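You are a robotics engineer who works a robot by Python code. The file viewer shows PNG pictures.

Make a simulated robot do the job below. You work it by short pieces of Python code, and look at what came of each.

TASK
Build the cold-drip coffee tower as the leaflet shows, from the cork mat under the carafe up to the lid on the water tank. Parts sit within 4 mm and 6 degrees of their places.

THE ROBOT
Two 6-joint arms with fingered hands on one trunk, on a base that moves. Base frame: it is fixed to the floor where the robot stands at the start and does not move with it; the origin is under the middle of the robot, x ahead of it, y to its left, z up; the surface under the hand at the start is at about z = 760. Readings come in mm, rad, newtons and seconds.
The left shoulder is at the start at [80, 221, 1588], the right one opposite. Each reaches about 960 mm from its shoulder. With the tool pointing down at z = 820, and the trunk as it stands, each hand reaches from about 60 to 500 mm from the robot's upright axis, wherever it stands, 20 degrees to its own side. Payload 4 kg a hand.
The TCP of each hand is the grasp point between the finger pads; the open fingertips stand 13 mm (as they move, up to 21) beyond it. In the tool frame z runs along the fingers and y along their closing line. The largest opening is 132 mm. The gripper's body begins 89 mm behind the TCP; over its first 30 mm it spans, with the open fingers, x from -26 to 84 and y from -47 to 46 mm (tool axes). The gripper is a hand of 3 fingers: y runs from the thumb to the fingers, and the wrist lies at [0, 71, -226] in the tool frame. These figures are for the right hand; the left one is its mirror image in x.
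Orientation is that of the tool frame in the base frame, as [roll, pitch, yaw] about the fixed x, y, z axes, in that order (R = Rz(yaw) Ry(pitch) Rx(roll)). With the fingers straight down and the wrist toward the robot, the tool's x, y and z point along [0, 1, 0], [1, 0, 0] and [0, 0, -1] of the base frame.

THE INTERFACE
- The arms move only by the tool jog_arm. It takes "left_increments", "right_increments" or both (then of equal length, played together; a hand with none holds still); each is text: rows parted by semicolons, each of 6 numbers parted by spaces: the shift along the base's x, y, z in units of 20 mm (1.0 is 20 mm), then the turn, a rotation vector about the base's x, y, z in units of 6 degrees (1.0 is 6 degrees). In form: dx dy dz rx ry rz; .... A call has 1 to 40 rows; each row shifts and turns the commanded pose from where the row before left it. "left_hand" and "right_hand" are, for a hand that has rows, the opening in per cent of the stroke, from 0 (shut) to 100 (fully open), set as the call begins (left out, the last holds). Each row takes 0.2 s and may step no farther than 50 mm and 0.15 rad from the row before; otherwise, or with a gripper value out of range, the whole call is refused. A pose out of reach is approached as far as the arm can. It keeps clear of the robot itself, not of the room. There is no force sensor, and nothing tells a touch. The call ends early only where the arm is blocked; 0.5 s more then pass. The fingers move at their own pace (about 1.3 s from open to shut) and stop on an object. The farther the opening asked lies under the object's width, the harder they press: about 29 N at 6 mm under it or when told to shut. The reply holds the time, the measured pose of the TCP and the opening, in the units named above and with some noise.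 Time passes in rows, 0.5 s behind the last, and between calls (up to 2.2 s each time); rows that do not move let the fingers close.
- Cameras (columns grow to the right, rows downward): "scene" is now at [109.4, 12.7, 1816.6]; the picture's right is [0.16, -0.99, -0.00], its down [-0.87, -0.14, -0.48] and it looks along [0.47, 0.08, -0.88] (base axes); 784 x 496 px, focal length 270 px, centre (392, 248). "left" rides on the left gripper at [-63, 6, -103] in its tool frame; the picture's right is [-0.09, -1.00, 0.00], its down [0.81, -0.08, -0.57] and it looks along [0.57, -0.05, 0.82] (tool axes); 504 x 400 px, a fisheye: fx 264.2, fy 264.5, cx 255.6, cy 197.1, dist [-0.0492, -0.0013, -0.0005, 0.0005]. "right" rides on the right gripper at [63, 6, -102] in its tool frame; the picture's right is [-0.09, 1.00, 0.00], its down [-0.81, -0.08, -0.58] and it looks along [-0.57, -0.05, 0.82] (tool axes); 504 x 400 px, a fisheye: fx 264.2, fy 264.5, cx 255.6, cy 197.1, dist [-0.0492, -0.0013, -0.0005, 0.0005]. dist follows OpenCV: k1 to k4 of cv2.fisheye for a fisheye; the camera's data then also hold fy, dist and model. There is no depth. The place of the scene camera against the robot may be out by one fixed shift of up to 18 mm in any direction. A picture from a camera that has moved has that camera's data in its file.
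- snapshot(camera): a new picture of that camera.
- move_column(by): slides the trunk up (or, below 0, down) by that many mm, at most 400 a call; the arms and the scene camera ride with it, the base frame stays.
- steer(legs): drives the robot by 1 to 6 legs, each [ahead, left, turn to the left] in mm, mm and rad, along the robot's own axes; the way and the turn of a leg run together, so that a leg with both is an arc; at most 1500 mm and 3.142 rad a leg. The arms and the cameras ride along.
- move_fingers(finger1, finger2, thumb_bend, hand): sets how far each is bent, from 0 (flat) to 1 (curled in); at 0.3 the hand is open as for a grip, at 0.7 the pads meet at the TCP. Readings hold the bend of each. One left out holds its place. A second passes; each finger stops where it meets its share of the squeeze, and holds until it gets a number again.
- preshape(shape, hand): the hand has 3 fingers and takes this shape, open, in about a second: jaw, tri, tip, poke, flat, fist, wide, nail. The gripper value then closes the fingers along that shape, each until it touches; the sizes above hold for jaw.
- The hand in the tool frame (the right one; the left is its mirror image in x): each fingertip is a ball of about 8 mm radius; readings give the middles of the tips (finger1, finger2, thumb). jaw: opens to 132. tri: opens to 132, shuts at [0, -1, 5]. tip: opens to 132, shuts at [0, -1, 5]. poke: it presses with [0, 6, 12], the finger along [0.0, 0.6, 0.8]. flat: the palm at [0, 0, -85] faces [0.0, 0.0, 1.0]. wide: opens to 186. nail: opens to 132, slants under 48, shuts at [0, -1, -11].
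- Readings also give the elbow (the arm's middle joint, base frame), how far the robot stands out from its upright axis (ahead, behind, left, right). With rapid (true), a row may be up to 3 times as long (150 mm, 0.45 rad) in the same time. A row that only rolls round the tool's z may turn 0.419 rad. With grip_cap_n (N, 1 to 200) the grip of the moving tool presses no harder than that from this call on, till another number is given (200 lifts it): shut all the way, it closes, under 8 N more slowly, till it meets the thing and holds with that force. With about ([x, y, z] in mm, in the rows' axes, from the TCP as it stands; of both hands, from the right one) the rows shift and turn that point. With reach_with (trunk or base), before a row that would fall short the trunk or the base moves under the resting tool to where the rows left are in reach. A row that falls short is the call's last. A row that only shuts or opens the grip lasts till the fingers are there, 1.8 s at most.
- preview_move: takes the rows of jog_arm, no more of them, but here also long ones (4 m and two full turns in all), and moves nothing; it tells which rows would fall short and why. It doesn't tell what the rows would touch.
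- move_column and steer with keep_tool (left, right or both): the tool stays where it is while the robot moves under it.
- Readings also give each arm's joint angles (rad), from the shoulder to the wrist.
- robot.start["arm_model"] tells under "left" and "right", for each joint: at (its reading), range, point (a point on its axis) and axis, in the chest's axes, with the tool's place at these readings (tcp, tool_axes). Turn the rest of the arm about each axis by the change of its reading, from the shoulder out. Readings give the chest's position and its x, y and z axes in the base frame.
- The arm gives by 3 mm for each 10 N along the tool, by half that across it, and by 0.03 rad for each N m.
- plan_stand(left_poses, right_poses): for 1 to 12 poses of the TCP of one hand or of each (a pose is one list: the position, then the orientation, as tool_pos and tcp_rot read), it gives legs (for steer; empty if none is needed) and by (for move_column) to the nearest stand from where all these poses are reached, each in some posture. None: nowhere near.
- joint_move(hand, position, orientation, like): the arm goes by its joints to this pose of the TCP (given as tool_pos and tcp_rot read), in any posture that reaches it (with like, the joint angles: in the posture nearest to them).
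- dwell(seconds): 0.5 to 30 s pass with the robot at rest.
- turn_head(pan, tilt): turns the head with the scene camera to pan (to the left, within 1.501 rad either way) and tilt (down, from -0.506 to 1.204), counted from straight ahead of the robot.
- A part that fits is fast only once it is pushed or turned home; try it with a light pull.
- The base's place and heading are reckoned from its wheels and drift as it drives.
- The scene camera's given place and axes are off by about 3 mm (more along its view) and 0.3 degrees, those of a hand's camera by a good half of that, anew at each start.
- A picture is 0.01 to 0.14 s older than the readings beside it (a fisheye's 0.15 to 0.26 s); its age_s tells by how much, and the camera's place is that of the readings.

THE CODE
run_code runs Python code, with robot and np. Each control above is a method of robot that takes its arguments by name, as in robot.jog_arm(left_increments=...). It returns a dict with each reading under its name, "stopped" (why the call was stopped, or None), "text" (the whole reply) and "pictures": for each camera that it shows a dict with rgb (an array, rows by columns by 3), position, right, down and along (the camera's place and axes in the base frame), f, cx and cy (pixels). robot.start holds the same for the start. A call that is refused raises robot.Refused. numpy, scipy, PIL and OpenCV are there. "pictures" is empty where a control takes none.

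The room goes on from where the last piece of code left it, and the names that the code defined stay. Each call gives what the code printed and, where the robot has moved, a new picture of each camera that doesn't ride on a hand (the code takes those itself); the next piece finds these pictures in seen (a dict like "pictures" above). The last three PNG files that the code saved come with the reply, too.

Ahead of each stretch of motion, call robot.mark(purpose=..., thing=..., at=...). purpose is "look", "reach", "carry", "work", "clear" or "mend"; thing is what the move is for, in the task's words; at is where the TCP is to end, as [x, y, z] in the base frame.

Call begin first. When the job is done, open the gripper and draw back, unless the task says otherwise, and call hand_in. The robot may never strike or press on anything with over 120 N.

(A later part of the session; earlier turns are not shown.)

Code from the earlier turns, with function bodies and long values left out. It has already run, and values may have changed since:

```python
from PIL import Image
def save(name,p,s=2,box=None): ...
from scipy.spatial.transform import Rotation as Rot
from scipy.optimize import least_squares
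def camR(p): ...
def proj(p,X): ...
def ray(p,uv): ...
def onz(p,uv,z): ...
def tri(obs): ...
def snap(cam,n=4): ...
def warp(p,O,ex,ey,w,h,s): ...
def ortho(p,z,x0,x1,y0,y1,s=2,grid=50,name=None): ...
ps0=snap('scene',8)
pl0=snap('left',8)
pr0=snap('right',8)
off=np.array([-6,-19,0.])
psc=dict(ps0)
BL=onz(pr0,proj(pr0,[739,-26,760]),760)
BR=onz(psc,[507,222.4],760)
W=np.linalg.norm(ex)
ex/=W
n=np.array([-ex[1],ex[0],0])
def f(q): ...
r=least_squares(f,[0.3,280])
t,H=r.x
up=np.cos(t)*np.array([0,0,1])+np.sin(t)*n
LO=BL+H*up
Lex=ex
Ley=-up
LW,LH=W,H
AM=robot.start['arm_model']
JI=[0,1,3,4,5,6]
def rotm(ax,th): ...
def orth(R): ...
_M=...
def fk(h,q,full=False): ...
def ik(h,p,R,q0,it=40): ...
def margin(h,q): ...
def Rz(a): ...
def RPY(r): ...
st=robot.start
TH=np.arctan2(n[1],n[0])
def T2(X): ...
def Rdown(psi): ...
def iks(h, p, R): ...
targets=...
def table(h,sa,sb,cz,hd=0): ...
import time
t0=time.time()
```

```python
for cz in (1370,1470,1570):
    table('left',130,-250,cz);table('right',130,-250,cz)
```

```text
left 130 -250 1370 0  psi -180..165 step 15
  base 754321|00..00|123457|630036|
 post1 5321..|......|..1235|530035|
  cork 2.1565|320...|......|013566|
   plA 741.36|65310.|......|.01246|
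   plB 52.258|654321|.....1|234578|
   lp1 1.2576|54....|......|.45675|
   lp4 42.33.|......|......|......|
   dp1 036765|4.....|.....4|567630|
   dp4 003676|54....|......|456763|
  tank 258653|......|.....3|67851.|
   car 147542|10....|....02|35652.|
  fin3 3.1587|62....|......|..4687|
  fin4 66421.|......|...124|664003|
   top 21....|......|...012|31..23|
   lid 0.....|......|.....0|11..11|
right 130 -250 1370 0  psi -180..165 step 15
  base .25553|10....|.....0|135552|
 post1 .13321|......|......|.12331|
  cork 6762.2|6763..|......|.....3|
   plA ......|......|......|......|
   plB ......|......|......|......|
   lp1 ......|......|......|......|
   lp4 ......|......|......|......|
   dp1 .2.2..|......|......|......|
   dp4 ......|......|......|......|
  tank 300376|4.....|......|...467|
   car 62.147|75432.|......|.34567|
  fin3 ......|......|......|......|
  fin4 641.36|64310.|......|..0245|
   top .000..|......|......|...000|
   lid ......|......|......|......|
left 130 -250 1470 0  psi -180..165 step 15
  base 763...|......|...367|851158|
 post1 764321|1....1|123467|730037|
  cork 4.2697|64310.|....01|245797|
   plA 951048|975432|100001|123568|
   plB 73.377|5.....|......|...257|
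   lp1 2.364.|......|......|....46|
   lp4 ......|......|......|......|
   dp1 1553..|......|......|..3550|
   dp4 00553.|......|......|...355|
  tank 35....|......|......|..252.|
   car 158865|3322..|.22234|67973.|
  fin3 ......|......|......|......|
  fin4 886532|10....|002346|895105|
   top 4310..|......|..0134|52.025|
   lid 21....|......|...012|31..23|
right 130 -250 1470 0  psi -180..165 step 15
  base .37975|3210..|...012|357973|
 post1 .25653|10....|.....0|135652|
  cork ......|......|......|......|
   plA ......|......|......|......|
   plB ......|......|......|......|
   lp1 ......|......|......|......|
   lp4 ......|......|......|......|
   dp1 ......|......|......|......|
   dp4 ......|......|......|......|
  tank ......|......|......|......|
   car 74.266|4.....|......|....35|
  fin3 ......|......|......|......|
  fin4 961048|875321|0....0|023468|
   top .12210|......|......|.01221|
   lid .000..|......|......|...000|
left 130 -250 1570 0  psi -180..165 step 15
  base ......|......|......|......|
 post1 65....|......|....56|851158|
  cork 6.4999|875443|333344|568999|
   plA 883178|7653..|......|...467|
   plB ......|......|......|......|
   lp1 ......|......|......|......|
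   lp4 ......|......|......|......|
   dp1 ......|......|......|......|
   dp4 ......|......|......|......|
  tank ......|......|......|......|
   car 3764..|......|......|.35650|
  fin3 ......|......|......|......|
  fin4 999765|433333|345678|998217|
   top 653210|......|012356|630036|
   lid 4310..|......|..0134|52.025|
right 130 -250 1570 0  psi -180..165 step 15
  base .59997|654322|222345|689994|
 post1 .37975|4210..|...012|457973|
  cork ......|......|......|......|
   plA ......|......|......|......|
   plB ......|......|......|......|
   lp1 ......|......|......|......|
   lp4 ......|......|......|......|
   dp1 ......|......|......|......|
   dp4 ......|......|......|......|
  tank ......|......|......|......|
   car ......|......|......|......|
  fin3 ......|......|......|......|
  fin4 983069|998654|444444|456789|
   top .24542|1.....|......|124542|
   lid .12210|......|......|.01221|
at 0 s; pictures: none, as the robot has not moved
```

```python
def best(h,v,psi,sa,sb,cz,R=None):
    p=np.array(v,float)-[sa+6,sb,cz]
    sols=[q for q in iks(h,p,Rdown(np.radians(psi)) if R is None else R) if q[4]<0 and q[2]>0]
    if not sols: return -1,None
    q=max(sols,key=lambda q:margin(h,q).min()); return margin(h,q).min(),q
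cases=[('lp4',(845,314,875),165),('lp1',(845,134,875),160),('lp1up',(845,134,950),160),('post',(595,-538,880),75),('post',(507,-408,960),75),('plB',(703,246,780),180),('shelf',(551,-473,900),0),('shelf+',(551,-473,950),0),('top',(551,-473,995),0),('top+',(551,-473,1040),0),('dp4',(837,52,840),150),('dpplace',(507,-408,1020),80),('fin3',(797,179,780),160),('finplace',(507,-408,1050),80),('tank',(835,-213,850),110),('lid+',(551,-473,1140),80)]
for sa,sb in [(150,-230),(150,-260),(120,-230),(170,-250)]:
    print(sa,sb,'cz',[1290,1340,1390,1440,1490,1540,1587])
    for k,v,psi in cases:
        print('%9s'%k,' '.join('%5.2f'%best('left',v,psi,sa,sb,cz)[0] for cz in [1290,1340,1390,1440,1490,1540,1587]))
```

```text
150 -230 cz [1290, 1340, 1390, 1440, 1490, 1540, 1587]
      lp4  0.70  0.77  0.57 -1.00 -1.00 -1.00 -1.00
      lp1  0.46  0.51  0.57  0.65  0.73 -1.00 -1.00
    lp1up  0.39  0.44  0.49  0.54  0.61  0.69  0.59
     post  0.52  0.62  0.74  0.81  0.50 -1.00 -1.00
     post  0.11  0.22  0.33  0.45  0.57  0.69  0.80
      plB  0.43  0.48  0.55  0.63  0.76  0.41 -1.00
    shelf -0.30 -0.20 -0.10  0.03  0.20 -1.00 -1.00
   shelf+ -0.38 -0.30 -0.20 -0.10  0.03  0.20 -1.00
      top -0.44 -0.37 -0.29 -0.19 -0.08  0.05  0.21
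     top+ -0.49 -0.43 -0.36 -0.28 -0.18 -0.07  0.05
      dp4  0.53  0.59  0.65  0.74  0.68 -1.00 -1.00
  dpplace  0.01  0.12  0.23  0.35  0.47  0.59  0.70
     fin3  0.64  0.71  0.80  0.70 -1.00 -1.00 -1.00
 finplace -0.05  0.05  0.16  0.28  0.39  0.51  0.63
     tank  0.56  0.67  0.79  0.67 -1.00 -1.00 -1.00
     lid+ -0.05  0.02  0.10  0.19  0.29  0.40  0.50
150 -260 cz [1290, 1340, 1390, 1440, 1490, 1540, 1587]
      lp4  0.74  0.62 -1.00 -1.00 -1.00 -1.00 -1.00
      lp1  0.51  0.57  0.63  0.71  0.65 -1.00 -1.00
    lp1up  0.44  0.49  0.54  0.60  0.67  0.76  0.46
     post  0.46  0.56  0.68  0.80  0.74 -1.00 -1.00
     post  0.07  0.18  0.29  0.41  0.53  0.65  0.76
      plB  0.48  0.54  0.61  0.71  0.75 -1.00 -1.00
    shelf -0.36 -0.27 -0.16 -0.04  0.10  0.32 -1.00
   shelf+ -0.44 -0.36 -0.27 -0.16 -0.04  0.10  0.30
      top -0.50 -0.43 -0.35 -0.26 -0.15 -0.03  0.11
     top+ -0.54 -0.49 -0.42 -0.34 -0.25 -0.14 -0.02
      dp4  0.58  0.64  0.71  0.80  0.63 -1.00 -1.00
  dpplace -0.04  0.07  0.19  0.31  0.43  0.55  0.66
     fin3  0.69  0.77  0.87  0.59 -1.00 -1.00 -1.00
 finplace -0.10  0.01  0.12  0.24  0.36  0.48  0.59
     tank  0.52  0.63  0.75  0.73 -1.00 -1.00 -1.00
     lid+ -0.11 -0.03  0.05  0.14  0.24  0.35  0.46
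120 -230 cz [1290, 1340, 1390, 1440, 1490, 1540, 1587]
      lp4  0.70  0.49 -1.00 -1.00 -1.00 -1.00 -1.00
      lp1  0.47  0.53  0.59  0.68  0.38 -1.00 -1.00
    lp1up  0.41  0.45  0.50  0.56  0.63  0.61 -1.00
     post  0.54  0.65  0.77  0.63 -1.00 -1.00 -1.00
     post  0.12  0.22  0.33  0.44  0.56  0.67  0.79
      plB  0.41  0.46  0.53  0.62  0.68 -1.00 -1.00
    shelf -0.28 -0.18 -0.07  0.08 -1.00 -1.00 -1.00
   shelf+ -0.36 -0.28 -0.18 -0.07  0.08 -1.00 -1.00
      top -0.43 -0.36 -0.27 -0.17 -0.05  0.10 -1.00
     top+ -0.48 -0.42 -0.35 -0.26 -0.16 -0.04  0.11
      dp4  0.54  0.61  0.68  0.73 -1.00 -1.00 -1.00
  dpplace  0.02  0.12  0.23  0.34  0.46  0.58  0.69
     fin3  0.64  0.72  0.78  0.36 -1.00 -1.00 -1.00
 finplace -0.03  0.06  0.17  0.28  0.39  0.51  0.62
     tank  0.62  0.73  0.66 -1.00 -1.00 -1.00 -1.00
     lid+ -0.02  0.04  0.12  0.21  0.31  0.41  0.51
170 -250 cz [1290, 1340, 1390, 1440, 1490, 1540, 1587]
      lp4  0.67  0.79  0.64 -1.00 -1.00 -1.00 -1.00
      lp1  0.49  0.54  0.60  0.68  0.78  0.48 -1.00
    lp1up  0.41  0.46  0.51  0.57  0.64  0.72  0.71
     post  0.47  0.57  0.69  0.81  0.78  0.39 -1.00
     post  0.08  0.19  0.31  0.43  0.55  0.67  0.79
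      plB  0.48  0.54  0.61  0.69  0.82  0.48 -1.00
    shelf -0.34 -0.25 -0.15 -0.03  0.11  0.30 -1.00
   shelf+ -0.42 -0.34 -0.25 -0.15 -0.03  0.11  0.29
      top -0.48 -0.41 -0.33 -0.24 -0.14 -0.02  0.11
     top+ -0.53 -0.47 -0.41 -0.33 -0.23 -0.13 -0.01
      dp4  0.55  0.61  0.68  0.76  0.80  0.36 -1.00
  dpplace -0.03  0.08  0.20  0.33  0.45  0.57  0.69
     fin3  0.67  0.75  0.84  0.78 -1.00 -1.00 -1.00
 finplace -0.09  0.02  0.13  0.25  0.38  0.50  0.61
     tank  0.50  0.61  0.73  0.86  0.57 -1.00 -1.00
     lid+ -0.11 -0.03  0.06  0.15  0.25  0.36  0.47
at 0 s; pictures: none, as the robot has not moved
```

```python
def handeye(p,pos,rpy):
    R=RPY(rpy);return R.T@(p['position']-pos),R.T@camR(p)
HE0={'left':(np.array([-63,6,-103.]),None),'right':(np.array([63,6,-102.]),None)}
for h,p in (('left',pl0),('right',pr0)):
    HE0[h]=handeye(p,np.array(st[h+'_tool_pos']),st[h+'_tcp_rot']);print(HE0[h])
def lookpose(h,C,T,roll=0):
    # camera at C looking at T; roll 0: picture's down is up in the world (fingers hang below)
    z=np.array(T,float)-C;z/=np.linalg.norm(z);x=np.cross([0,0,1.],z);x/=np.linalg.norm(x);y=np.cross(z,x)
    Rc=np.stack([x,y,z],1)@Rz(roll);R=Rc@HE0[h][1].T;return np.array(C)-R@HE0[h][0],R
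SA,SB=150,-230
for C,T in [((551,-770,940),(551,-473,780)),((500,-760,940),(551,-473,780)),((430,-730,940),(551,-473,780)),((380,-680,940),(551,-473,780)),((400,-600,1050),(740,-510,830)),((420,-680,1050),(740,-510,830)),((450,-720,1030),(740,-510,830))]:
    s=''
    for roll in range(-90,91,15):
        p,R=lookpose('right',C,T,np.radians(roll)); m,q=best('right',p,0,SA,SB,1370,R); s+=' %5.2f'%m
    p,R=lookpose('right',C,T,0);print(C,s,np.round(p),np.round(R[:,1],2),np.round(R[:,2],2))
```

```text
(array([ -63.40383163,    6.62639673, -102.44059255]), array([[-0.09172172,  0.81465279,  0.57264994],
       [-0.99578416, -0.07445207, -0.05357976],
       [-0.00101393, -0.57515017,  0.81804722]]))
(array([  62.3975269 ,    5.55265566, -101.3657568 ]), array([[-9.40146619e-02, -8.14503325e-01, -5.72490679e-01],
       [ 9.95570670e-01, -7.66073809e-02, -5.45009284e-02],
       [ 5.34175825e-04, -5.75078815e-01,  8.18097837e-01]]))
(551, -770, 940)  -0.29 -0.12  0.03  0.15  0.24  0.29  0.29  0.25  0.09 -0.07 -0.06 -0.04 -0.10 [ 551. -669.  877.] [-1.   -0.08 -0.04] [-0.    0.45 -0.89]
(500, -760, 940)  -0.22 -0.05  0.10  0.23  0.32  0.37  0.35  0.18 -0.02 -0.10  0.01 -0.08 -0.17 [ 517. -661.  877.] [-1.    0.09 -0.04] [ 0.08  0.43 -0.9 ]
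(430, -730, 940)  -0.13  0.04  0.20  0.34  0.45  0.43  0.31  0.05 -0.11  0.07 -0.01 -0.12 -0.23 [ 472. -639.  875.] [-0.94  0.35 -0.04] [ 0.18  0.39 -0.9 ]
(380, -680, 940)  -0.07  0.11  0.30  0.40  0.32  0.27  0.19 -0.12  0.07  0.18  0.02 -0.12 -0.24 [ 442. -604.  873.] [-0.82  0.57 -0.04] [ 0.26  0.32 -0.91]
(400, -600, 1050)   0.23  0.14  0.06 -0.01 -0.06 -0.08 -0.08 -0.04  0.02 -0.07 -0.21 -0.31 -0.39 [ 494. -575.  981.] [-0.34  0.94 -0.04] [ 0.38  0.1  -0.92]
(420, -680, 1050)   0.34  0.24  0.14  0.07  0.03  0.01  0.05  0.11  0.09 -0.08 -0.23 -0.35 -0.44 [ 506. -634.  982.] [-0.54  0.84 -0.04] [ 0.35  0.19 -0.92]
(450, -720, 1030)   0.52  0.41  0.30  0.23  0.18 -0.10  0.09  0.27  0.16 -0.01 -0.15 -0.27 -0.37 [ 531. -661.  966.] [-0.65  0.76 -0.04] [ 0.35  0.25 -0.9 ]
at 0 s; pictures: none, as the robot has not moved
```

```python
print('box',[tri([(psc,np.array([1078,936])/2),(pr0,np.array(u)/2.5)]) for u in ([365,548],[452,635],[325,570])])
LAST=dict(st); LOG=[]
def upd(r):
    global LAST
    LAST={**LAST,**{k:v for k,v in r.items() if k not in('pictures',)}}; LOG.append(LAST)
    if r.get('stopped'): print('STOPPED:',r['stopped'])
    return r
def pose(h): return np.array(LAST[h+'_tool_pos'],float),RPY(LAST[h+'_tcp_rot'])
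def qnow(h): return np.array(LAST[h+'_joint angles'])[JI]
def chest(): return np.array(LAST['chest position'],float),orth(np.array(LAST['chest axes']).T)
def tochest(p,R):
    c,C=chest();return C.T@(p-c),C.T@R
def fromchest(p,R):
    c,C=chest();return C@p+c,C@R
def rowsof(P0,R0,seq):
    rows=[];p,R=P0,R0
    for p1,R1 in seq:
        rows.append(np.r_[(p1-p)/20,Rot.from_matrix(R1@R.T).as_rotvec()/np.radians(6)]);p,R=p1,R1
    return np.array(rows)
def txt(rows): return '; '.join(' '.join('%.4f'%v for v in r) for r in rows)
def check(h,seq,q=None):
    q=qnow(h) if q is None else q;ms=[];Q=[]
    for p,R in seq:
        q,ok=ik(h,*tochest(p,R),q);ms.append(margin(h,q).min() if ok else -9);Q.append(q)
    return np.array(ms),np.array(Q)
def ease(N,k=0.25):
    t=(np.arange(N)+0.5)/N;v=np.minimum(1,np.minimum(t,1-t)/k+0.05);s=np.cumsum(v);return s/s[-1]
def jpath(h,p1,R1,q1,N):
    q0=qnow(h);P0,R0=pose(h);pa,Ra=fromchest(*fk(h,q0));pb,Rb=fromchest(*fk(h,q1))
    seq=[]
    for s in ease(N):
        p,R=fromchest(*fk(h,q0+(q1-q0)*s))
        dR=Rot.from_rotvec((1-s)*Rot.from_matrix(R0@Ra.T).as_rotvec()+s*Rot.from_matrix(R1@Rb.T).as_rotvec()).as_matrix()
        seq.append((p+(1-s)*(P0-pa)+s*(p1-pb),dR@R))
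    return seq
CZ=1370
pR,RR=lookpose('right',(450,-720,1030),(740,-510,830),np.radians(-45)); m,qR=best('right',pR,0,SA,SB,CZ,RR);print(m,qR,pR)
pL,RL=np.array([520,60,930.]),Rdown(np.radians(-110)); m,qL=best('left',pL,0,SA,SB,CZ,RL);print(m,qL)
d=np.array([SA,SB,CZ-1587.])
N=22
sR=jpath('right',pR-d,RR,qR,N); sL=jpath('left',pL-d,RL,qL,N)
rR=rowsof(*pose('right'),sR); rL=rowsof(*pose('left'),sL)
for r in (rR,rL): print(np.linalg.norm(r[:,:3],axis=1).max()*20,np.linalg.norm(r[:,3:],axis=1).max()*np.radians(6))
print(np.round([s[0] for s in sR])[::3],np.round([s[0] for s in sL])[::3])
print(robot.preview_move(left_increments=txt(rL),right_increments=txt(rR))['text'])
```

```text
box [(array([-101.0515734 , -799.70229269,   51.56671597]), [array([-1.2,  0.5]), array([0.7, 0.9])]), (array([  17.94802354, -814.08063571,  207.37566209]), [array([ 14.8, -22.1]), array([-21.8, -12.4])]), (array([ -82.76035515, -706.41166034,  240.72092817]), [array([-3. ,  1.1]), array([1.7, 2.5])])]
0.22565458554361184 [ 1.06059423 -0.42689666  2.33997541  1.09818596 -0.98703045  2.2904323 ] [ 534.79339596 -664.40579782  967.4007613 ]
0.19413454698437116 [ 0.01299701 -0.20904355  2.36993666 -0.66728511 -1.81299545 -2.21678076]
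37.52672742066591 0.2159055206331939
30.627630354578073 0.12889515857762743
[[ 569.  -54.  970.]
 [ 588. -109.  958.]
 [ 594. -215.  954.]
 [ 561. -312.  970.]
 [ 506. -380. 1008.]
 [ 447. -418. 1072.]
 [ 401. -432. 1149.]
 [ 385. -434. 1184.]] [[ 601.  221.  969.]
 [ 606.  218.  969.]
 [ 599.  214.  980.]
 [ 570.  216. 1004.]
 [ 521.  228. 1038.]
 [ 458.  251. 1081.]
 [ 395.  278. 1127.]
 [ 370.  290. 1147.]]
every row is in reach
left fingertips at the last pose, as now bent (base frame): [[331.0, 224.0, 1144.0], [354.0, 216.0, 1144.0], [394.0, 360.0, 1145.0]]
right fingertips at the last pose, as now bent (base frame): [[330.0, -427.0, 1132.0], [336.0, -404.0, 1136.0], [440.0, -457.0, 1229.0]]
at 0 s; pictures: scene
```

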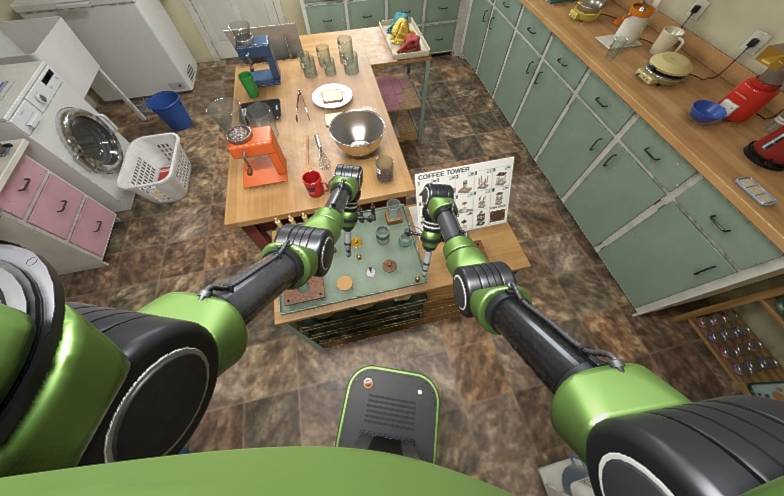

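```python
d=np.array([SA,SB,0.])
m1,qR=best('right',pR,0,SA,SB,1587,RR);m2,qL=best('left',pL,0,SA,SB,1587,RL);print(m1,qR,m2,qL)
def lpath(h,p1,R1,N,start=None,via=None):
    P0,R0=pose(h) if start is None else start;rv=Rot.from_matrix(R1@R0.T).as_rotvec()
    return [(P0+(p1-P0)*s,Rot.from_rotvec(rv*s).as_matrix()@R0) for s in ease(N)]
N=28
sR=jpath('right',pR-d,RR,qR,N); sL=jpath('left',pL-d,RL,qL,N)
rR=rowsof(*pose('right'),sR); rL=rowsof(*pose('left'),sL)
for r in (rR,rL): print(np.linalg.norm(r[:,:3],axis=1).max()*20,np.linalg.norm(r[:,3:],axis=1).max()*np.radians(6))
print(np.round([s[0] for s in sR])[::4],np.round([s[0] for s in sL])[::4])
mx=max(np.linalg.norm(r[:,3:],axis=1).max() for r in (rR,rL))*np.radians(6)
pv=robot.preview_move(left_increments=txt(rL),right_increments=txt(rR))['text'];print(pv)
if mx<0.149 and 'every row is in reach' in pv and min(s[0][2] for s in sR+sL)>900:
    robot.mark(purpose='reach',thing='cork mat',at=(pL-d).tolist())
    r=upd(robot.jog_arm(left_increments=txt(rL),right_increments=txt(rR),left_hand=70));print(r['text']);print(pL-d,pR-d)
```

```text
0.7725441151760277 [ 1.06391182 -0.37937588  1.66510784  1.59132927 -0.84087471  1.51041856] 0.7218142826781435 [ 0.01263929 -0.2996312   1.79552539 -0.67667857 -1.28531572 -1.80713142]
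23.047096021446272 0.1682707001101203
16.651377253665697 0.09739897968355105
[[ 567.  -51.  969.]
 [ 573.  -93.  944.]
 [ 571. -174.  911.]
 [ 548. -257.  898.]
 [ 506. -330.  905.]
 [ 449. -390.  929.]
 [ 399. -426.  959.]] [[600. 221. 967.]
 [595. 222. 947.]
 [573. 223. 916.]
 [535. 228. 898.]
 [484. 240. 894.]
 [426. 261. 904.]
 [381. 283. 923.]]
every row is in reach
left fingertips at the last pose, as now bent (base frame): [[332.0, 224.0, 927.0], [354.0, 216.0, 927.0], [394.0, 360.0, 928.0]]
right fingertips at the last pose, as now bent (base frame): [[330.0, -426.0, 915.0], [336.0, -403.0, 919.0], [439.0, -457.0, 1012.0]]
at 0 s; pictures: scene
```

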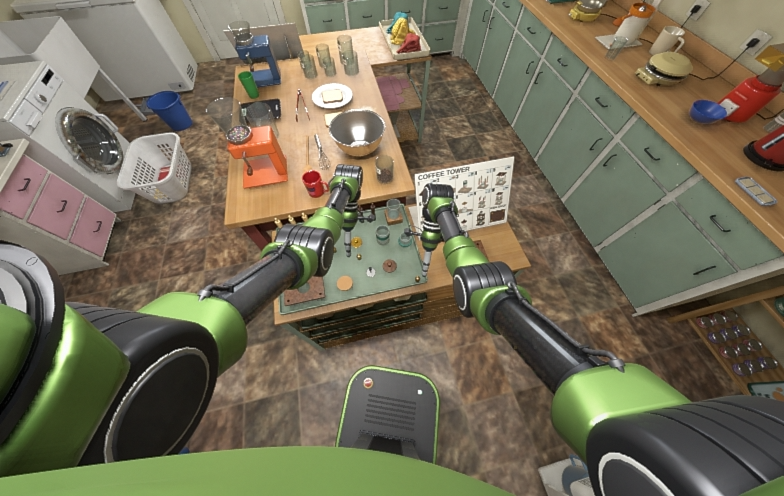

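```python
N=22
sR=lpath('right',pR-d,RR,N); sL=lpath('left',pL-d,RL,N)
rR=rowsof(*pose('right'),sR); rL=rowsof(*pose('left'),sL)
for r in (rR,rL): print(np.linalg.norm(r[:,:3],axis=1).max()*20,np.linalg.norm(r[:,3:],axis=1).max()*np.radians(6))
mR,QR=check('right',sR);mL,QL=check('left',sL);print(np.round(mR,2),np.round(mL,2),QR[-1],QL[-1])
mx=max(np.linalg.norm(r[:,3:],axis=1).max() for r in (rR,rL))*np.radians(6)
pv=robot.preview_move(left_increments=txt(rL),right_increments=txt(rR))['text'];print(pv)
if mx<0.149 and 'every row is in reach' in pv:
    robot.mark(purpose='reach',thing='cork mat',at=(pL-d).tolist())
    r=upd(robot.jog_arm(left_increments=txt(rL),right_increments=txt(rR),left_hand=70));print(r['text']);print(pL-d,pR-d)
```

```text
25.001543321695227 0.1680498177083692
14.270017580305383 0.11264385971271401
[-0.01 -0.03 -0.07 -0.11 -0.14 -0.15 -0.12 -0.07  0.02  0.13  0.27  0.44
  0.63  0.82  0.74  0.68  0.66 -1.51 -1.71 -1.78 -1.81 -1.82] [ 0.01 -0.   -0.03 -0.05 -0.07 -0.08 -0.07 -0.05 -0.02  0.01  0.06  0.11
  0.18  0.24  0.32  0.4   0.48  0.56  0.63  0.67  0.71  0.72] [ 1.05589435 -0.37813604  1.66560205 -4.6867153  -0.83409431  1.51082504] [ 0.0132991  -0.29605737  1.79659806 -0.67691365 -1.28579791 -1.80833684]
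left hand would fall short: row 3, 4, 5, 6, 7, 8, 9, 10, 11, 12, 13, 14 (row 3: joint 5 at its end (1 is at the shoulder); short by 9.0 mm and 0.052 rad; another posture of the arm reaches the last pose; with reach_with the robot looks for a place from which the rows are in reach)
right hand would fall short: row 2, 3, 4, 5, 6, 7, 8, 9, 10, 11, 12, 13, 14, 15, 16, 17, 18, 19, 20, 21, 22 (row 2: joint 5 at its end (1 is at the shoulder); short by 9.0 mm and 0.052 rad; another posture of the arm reaches the last pose; with reach_with the robot looks for a place from which the rows are in reach)
left fingertips at the last pose, as now bent (base frame): [[332.0, 224.0, 927.0], [354.0, 216.0, 927.0], [394.0, 360.0, 928.0]]
right fingertips at the last pose, as now bent (base frame): [[331.0, -426.0, 915.0], [336.0, -403.0, 919.0], [440.0, -457.0, 1012.0]]
at 0 s; pictures: scene
```

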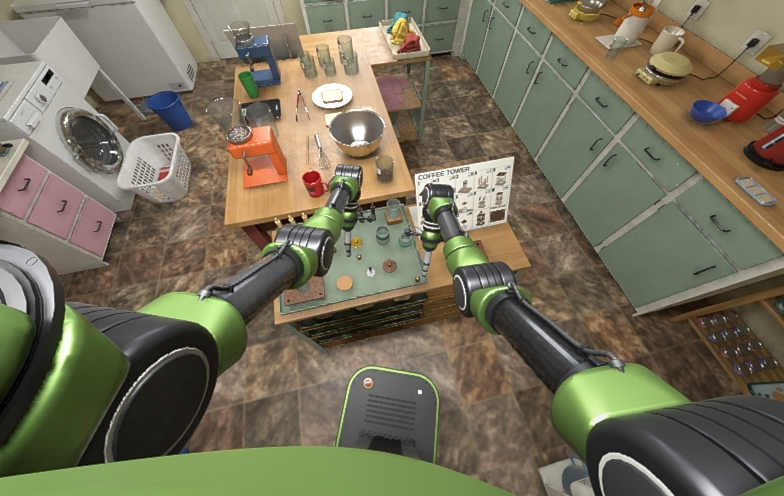

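```python
N=33
sR=jpath('right',pR-d,RR,qR,N); sL=jpath('left',pL-d,RL,qL,N)
rR=rowsof(*pose('right'),sR); rL=rowsof(*pose('left'),sL)
mx=max(np.linalg.norm(r[:,3:],axis=1).max() for r in (rR,rL))*np.radians(6);print(mx)
pv=robot.preview_move(left_increments=txt(rL),right_increments=txt(rR))['text'];print(pv)
if mx<0.149 and 'every row is in reach' in pv:
    robot.mark(purpose='reach',thing='cork mat',at=(pL-d).tolist())
    r=upd(robot.jog_arm(left_increments=txt(rL),right_increments=txt(rR),left_hand=70));print(r['text']);print(pL-d,pR-d)
    for h,R in (('left',RL),('right',RR)): print(Rot.from_matrix(pose(h)[1]@R.T).as_rotvec())
    pl1=snap('left');pr1=snap('right');save('l.png',pl1,2);save('r.png',pr1,2)
```

```text
0.14300146747083353
every row is in reach
left fingertips at the last pose, as now bent (base frame): [[331.0, 224.0, 927.0], [354.0, 215.0, 927.0], [394.0, 360.0, 928.0]]
right fingertips at the last pose, as now bent (base frame): [[330.0, -426.0, 915.0], [336.0, -403.0, 919.0], [439.0, -457.0, 1012.0]]
time: 7.5
left_tool_pos: [370.3, 289.5, 933.0]
left_tcp_rot: [-3.14, -0.001, -0.345]
left_width: 91.3
left_shape: jaw
left_bend: [0.42, 0.42, 0.42]
left_fingertips: [[-12.4, 54.3, 4.7], [12.2, 53.7, 5.2], [0.3, -54.5, 3.6]]
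left_joint angles: [0.005, -0.302, 0.0, 1.806, -0.679, -1.293, -1.801]
left_elbow: [7.2, 224.7, 1217.2]
right_tool_pos: [382.5, -434.9, 966.9]
right_tcp_rot: [-2.442, 0.169, -1.804]
right_width: 132.0
right_shape: jaw
right_bend: [0.3, 0.3, 0.3]
right_fingertips: [[11.5, 73.8, 5.2], [-11.9, 74.1, 5.7], [0.1, -75.0, 4.0]]
right_joint angles: [1.07, -0.375, 0.0, 1.662, 1.593, -0.848, 1.511]
right_elbow: [28.2, -132.6, 1228.0]
left joints allow a turn about the tool's z of: [0.873, -1.222]
right joints allow a turn about the tool's z of: [0.524, -5.236]
trunk travel left (down, up): [-840.0, 0.0]
robot x, y, heading: [-0.8, -0.8, 0.003]
stands out: [454.0, 290.0, 365.0, 519.0]
chest position: [1.3, -0.4, 1587.3]
chest axes: [[1.0, 0.0, -0.0008], [0.0, 1.0, 0.0001], [0.0008, -0.0001, 1.0]]
head pan, tilt: [0.161, 1.068]
[370. 290. 930.] [ 384.79339596 -434.40579782  967.4007613 ]
[ 0.0011576  -0.00148206  0.00406665]
[ 0.00265308 -0.00024023  0.00146903]
at 7 s; pictures: scene, l.png, r.png
```

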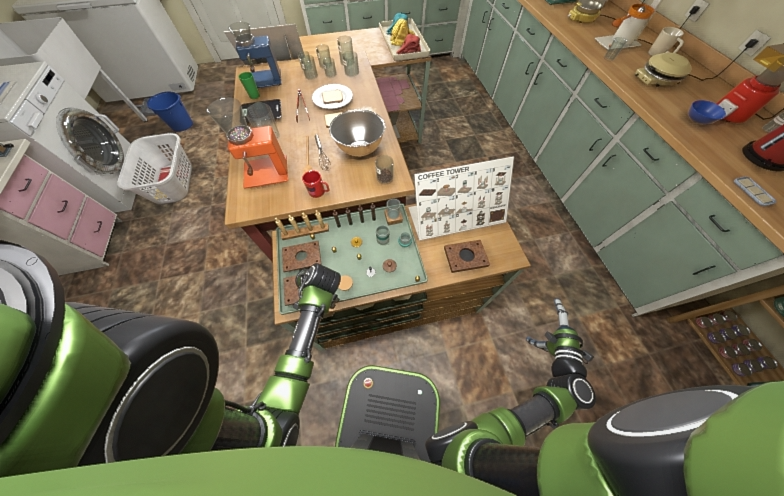

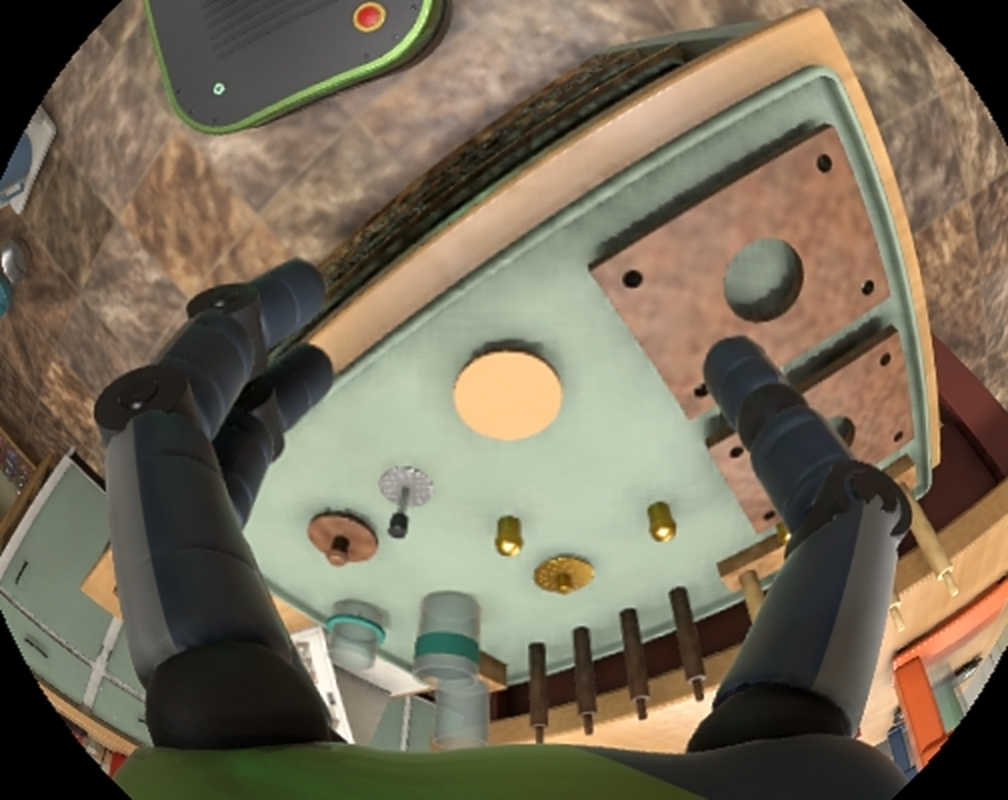

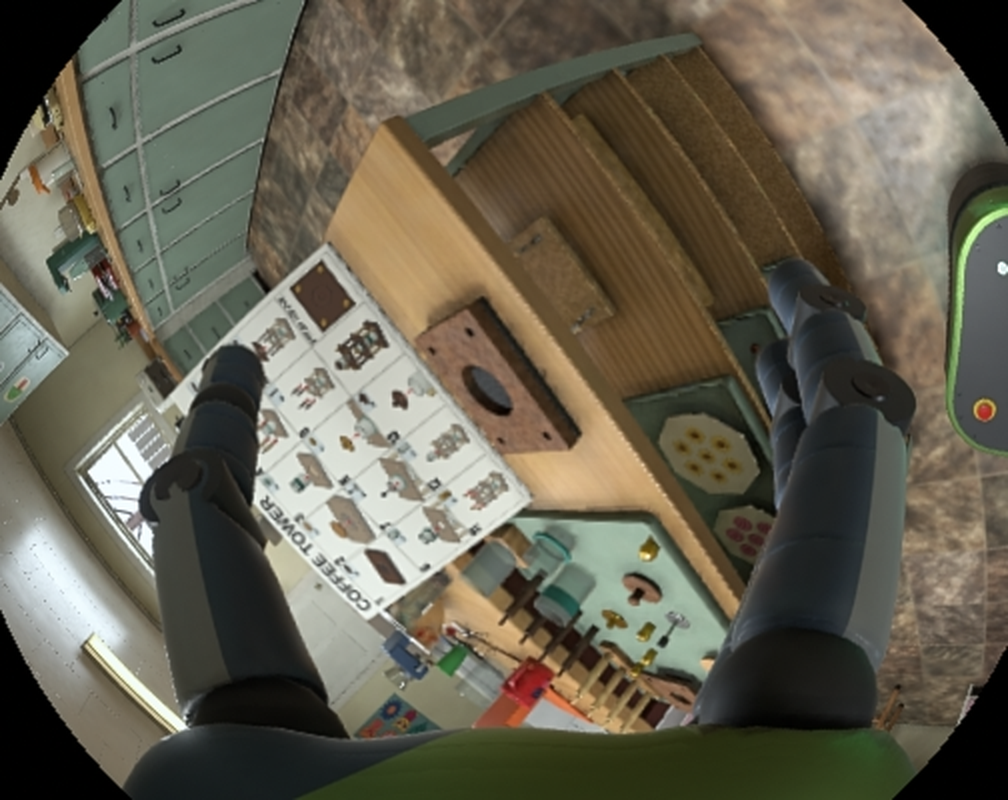

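```python
ps1=snap('scene',6);pl1=snap('left',6);pr1=snap('right',6); S1=dict(LAST)
dxy=(Rz(TH)@[SA,SB,0])[:2]-np.array([-0.8,-0.8]); dth=TH-0.003
leg=(Rz(-0.003-dth/2)@[*dxy,0])[:2]/np.sinc(dth/2/np.pi);print(leg,dth)
robot.mark(purpose='reach',thing='cork mat',at=(Rz(TH)@pL).tolist())
r=upd(robot.steer(legs=[[float(leg[0]),float(leg[1]),float(dth)]]));print(r['text'])
print(T2([*r['robot x, y, heading'][:2],0]))
```

```text
[ 191.73067401 -199.01766147] 0.36957632839043925
time: 9.9
left_tool_pos: [461.4, 239.8, 931.5]
left_tcp_rot: [-3.141, -0.002, 0.03]
left_width: 91.3
left_shape: jaw
left_bend: [0.42, 0.42, 0.42]
left_fingertips: [[-12.4, 54.3, 4.7], [12.2, 53.7, 5.2], [0.3, -54.5, 3.6]]
left_joint angles: [0.005, -0.3, 0.0, 1.806, -0.679, -1.293, -1.801]
left_elbow: [145.3, 45.1, 1216.9]
right_tool_pos: [739.8, -426.3, 966.4]
right_tcp_rot: [-2.446, 0.167, -1.431]
right_width: 132.0
right_shape: jaw
right_bend: [0.3, 0.3, 0.3]
right_fingertips: [[11.5, 73.8, 5.2], [-11.9, 74.1, 5.7], [0.1, -75.0, 4.0]]
right_joint angles: [1.072, -0.377, 0.0, 1.662, 1.593, -0.85, 1.51]
right_elbow: [298.5, -270.4, 1227.4]
trunk travel left (down, up): [-840.0, 0.0]
robot x, y, heading: [220.1, -160.6, 0.378]
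stands out: [455.0, 290.0, 364.0, 520.0]
chest position: [225.3, -163.6, 1587.5]
chest axes: [[0.9301, 0.3674, -0.002], [-0.3674, 0.9301, 0.0011], [0.0022, -0.0003, 1.0]]
head pan, tilt: [0.161, 1.068]
[ 146.53851056 -229.70162151    0.        ]
at 10 s; pictures: scene
```

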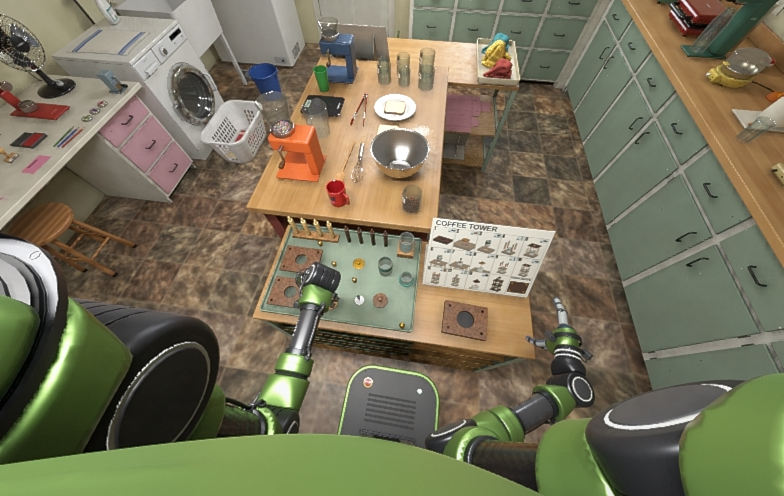

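```python
ps2=snap('scene',6);pl2=snap('left',6);pr2=snap('right',6); S2=dict(LAST)
r=upd(robot.move_column(by=-210,keep_tool='both'));print(r['text'])
ps3=snap('scene',6);pl3=snap('left',6);pr3=snap('right',6); S3=dict(LAST)
Image.fromarray(warp(pr3,LO-10*Lex-10*Ley,Lex,Ley,LW+20,LH+20,3)).save('leaf.png')
save('l.png',pl3,2.5);save('r.png',pr3,2.5)
```

```text
time: 13.6
left_tool_pos: [460.1, 243.3, 933.0]
left_tcp_rot: [-3.141, -0.004, 0.028]
left_width: 91.3
left_shape: jaw
left_bend: [0.42, 0.42, 0.42]
left_fingertips: [[-12.4, 54.3, 4.7], [12.2, 53.7, 5.2], [0.3, -54.5, 3.6]]
left_joint angles: [0.005, -0.216, 0.0, 2.365, -0.668, -1.803, -2.197]
left_elbow: [174.9, 57.9, 1003.3]
right_tool_pos: [738.9, -428.1, 966.7]
right_tcp_rot: [-2.444, 0.169, -1.429]
right_width: 132.0
right_shape: jaw
right_bend: [0.3, 0.3, 0.3]
right_fingertips: [[11.5, 73.8, 5.2], [-11.9, 74.1, 5.7], [0.1, -75.0, 4.0]]
right_joint angles: [1.073, -0.429, 0.0, 2.32, 1.124, -0.986, 2.26]
right_elbow: [285.0, -257.9, 1020.7]
trunk travel left (down, up): [-630.0, 210.0]
robot x, y, heading: [220.0, -160.5, 0.378]
stands out: [453.0, 290.0, 365.0, 519.0]
chest position: [223.4, -162.1, 1377.5]
chest axes: [[0.9301, 0.3674, -0.0009], [-0.3674, 0.9301, 0.0], [0.0008, 0.0003, 1.0]]
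head pan, tilt: [0.161, 1.068]
at 14 s; pictures: scene, leaf.png, l.png, r.png
```

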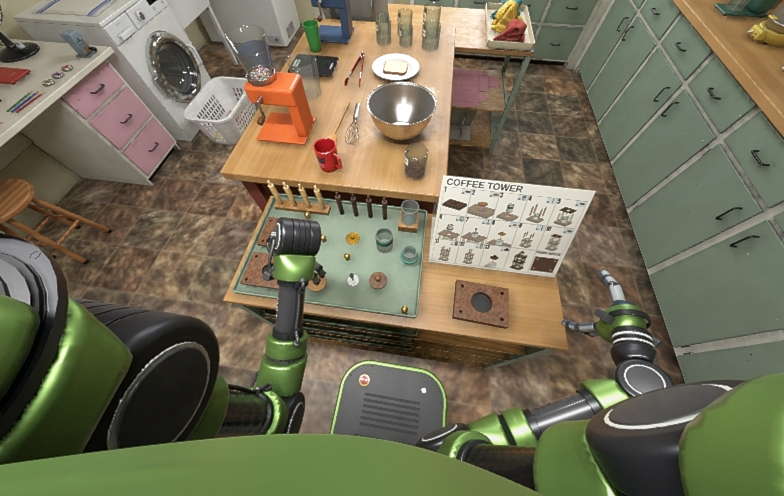

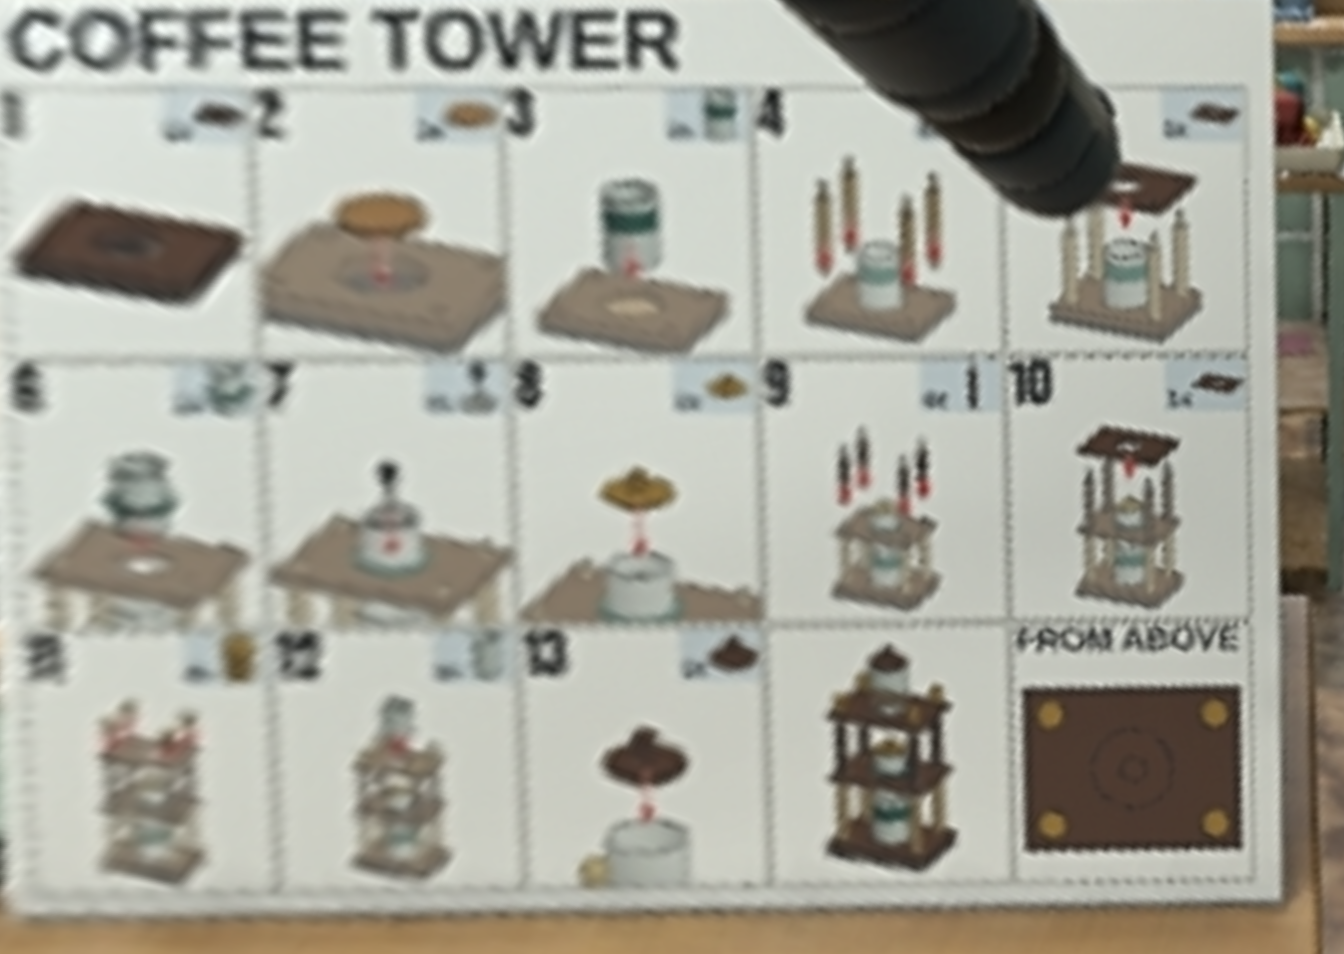

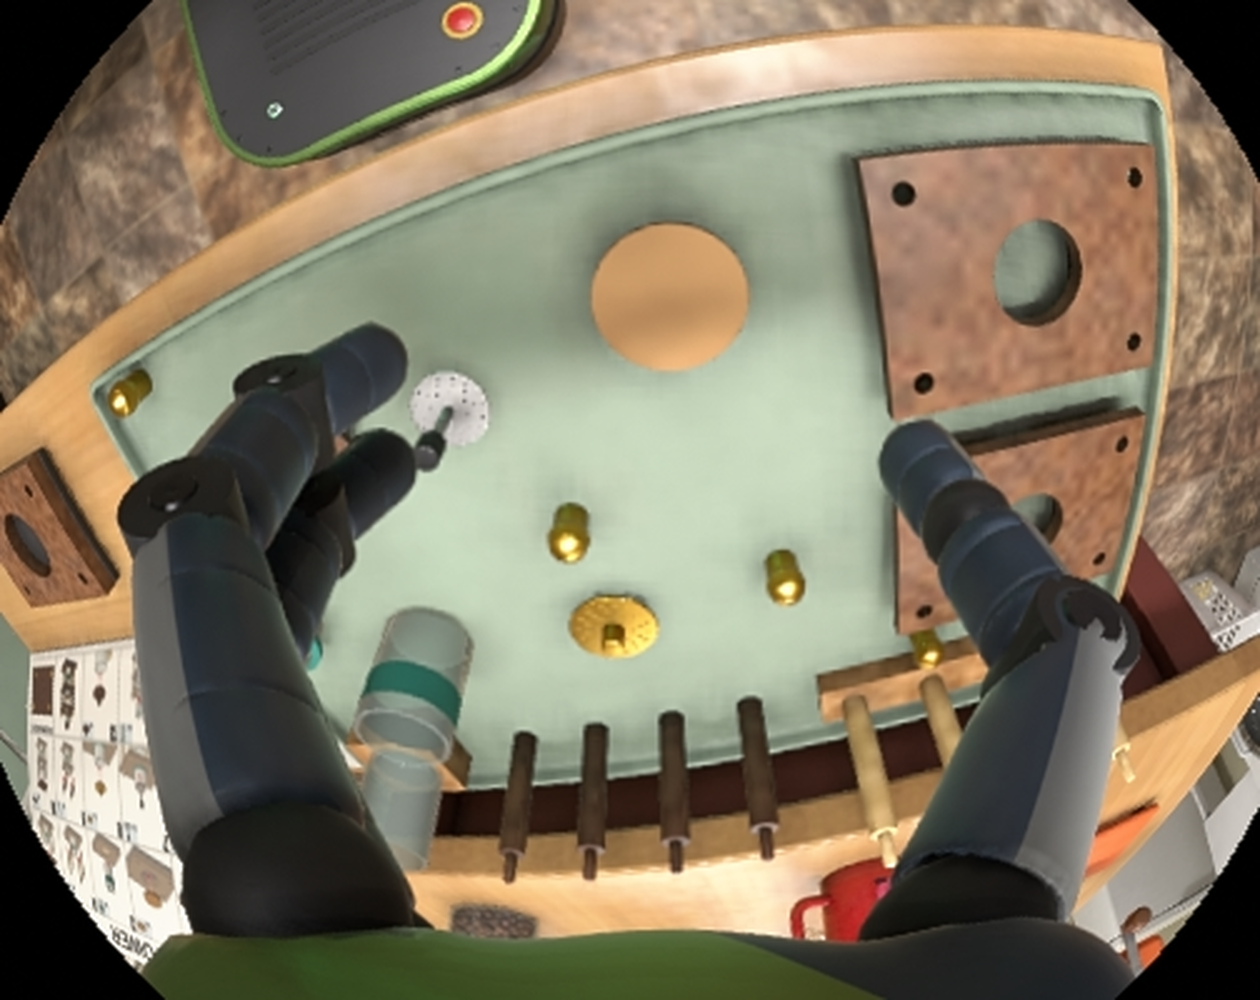

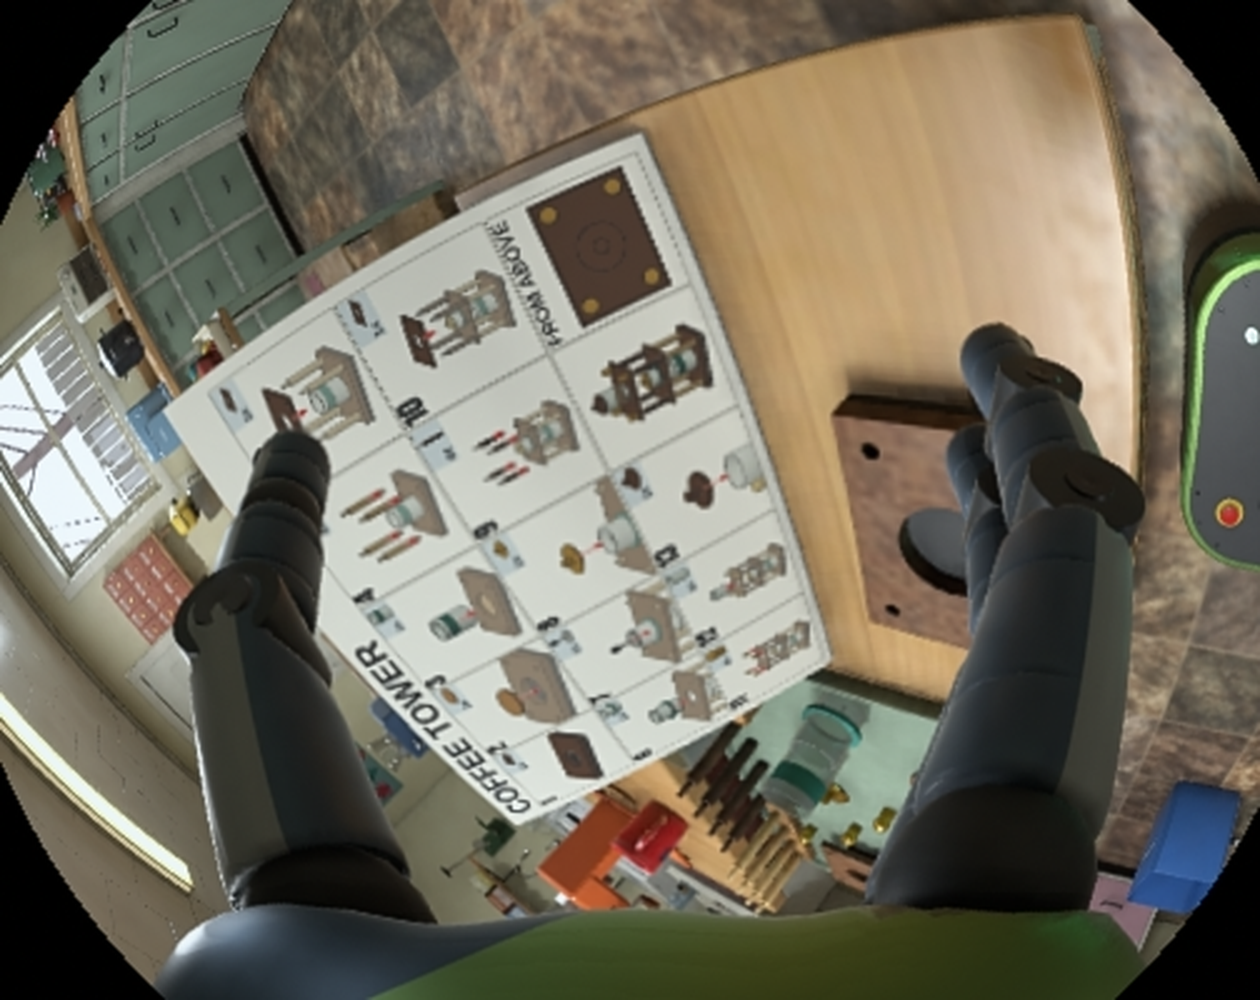

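```python
for S,a,b in ((st,pl0,pr0),(S1,pl1,pr1),(S2,pl2,pr2),(S3,pl3,pr3)):
    for h,p in (('left',a),('right',b)):
        t,R=handeye(p,np.array(S[h+'_tool_pos']),S[h+'_tcp_rot']);print(h,np.round(t,2),np.round(Rot.from_matrix(R@HE0[h][1].T).as_rotvec()*1000,1),np.round(p['position'],2),np.round(p['along'],4))
a=[robot.snapshot(camera='left')['pictures']['left'] for i in range(4)];print([(q['position'],q['along']) for q in a])
RT=Rz(TH)
def tv(p,cam=None):
    q=dict(p)
    for k in ['position','right','down','along']: q[k]=np.asarray(p[k],float)@RT
    q['cam']=cam;return q
V={k:tv(globals()[k],{'l':'left','r':'right','s':'scene'}[k[1]]) for k in ['pl0','pl1','pl2','pl3','pr0','pr1','pr2','pr3','ps0','ps1','ps2','ps3']}
ortho(V['pl3'],772,430,880,-260,360,2.2,name='a.png');ortho(V['pl0'],772,430,880,-260,360,2.2,name='b.png');ortho(V['pl1'],772,430,880,-260,360,2.2,name='c.png');
```

```text
left [ -63.4     6.63 -102.44] [0. 0. 0.] [ 606.8  158.1 1071.4] [-0.0542  0.5719 -0.8186]
right [  62.4     5.55 -101.37] [0. 0. 0.] [ 571.8   13.7 1072.5] [-0.0549 -0.5733 -0.8175]
left [ -63.55    6.35 -102.67] [-1.1  1.6 -2. ] [ 308.2  304.9 1035.6] [ 0.5595 -0.1424 -0.8166]
right [  63.16    5.79 -103.55] [-2.   1.9 -0.7] [ 296.  -491.4 1030.7] [ 0.7054  0.5135 -0.4886]
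left [ -62.92    3.35 -103.13] [-0.6 -1.8 -2.8] [ 398.4  234.5 1034.5] [ 0.5707  0.0724 -0.8179]
right [  63.84    6.39 -103.63] [ 2.5 -3.1 -0.6] [ 679.7 -511.  1030.2] [ 0.468   0.7376 -0.4867]
left [ -63.1     6.46 -102.46] [-0.   1.  -2.5] [ 396.8  235.  1035.2] [ 0.5748  0.0716 -0.8151]
right [  60.28    7.9  -104.23] [ 1.9  1.4 -2.6] [ 676.8 -509.7 1030.3] [ 0.4684  0.7366 -0.4879]
[(array([ 396.8,  235. , 1035.2]), array([ 0.5748,  0.0716, -0.8151])), (array([ 396.8,  235. , 1035.2]), array([ 0.5748,  0.0716, -0.8151])), (array([ 396.8,  235. , 1035.2]), array([ 0.5748,  0.0716, -0.8151])), (array([ 396.8,  235. , 1035.2]), array([ 0.5748,  0.0716, -0.8151]))]
at 14 s; pictures: a.png, b.png, c.png
```

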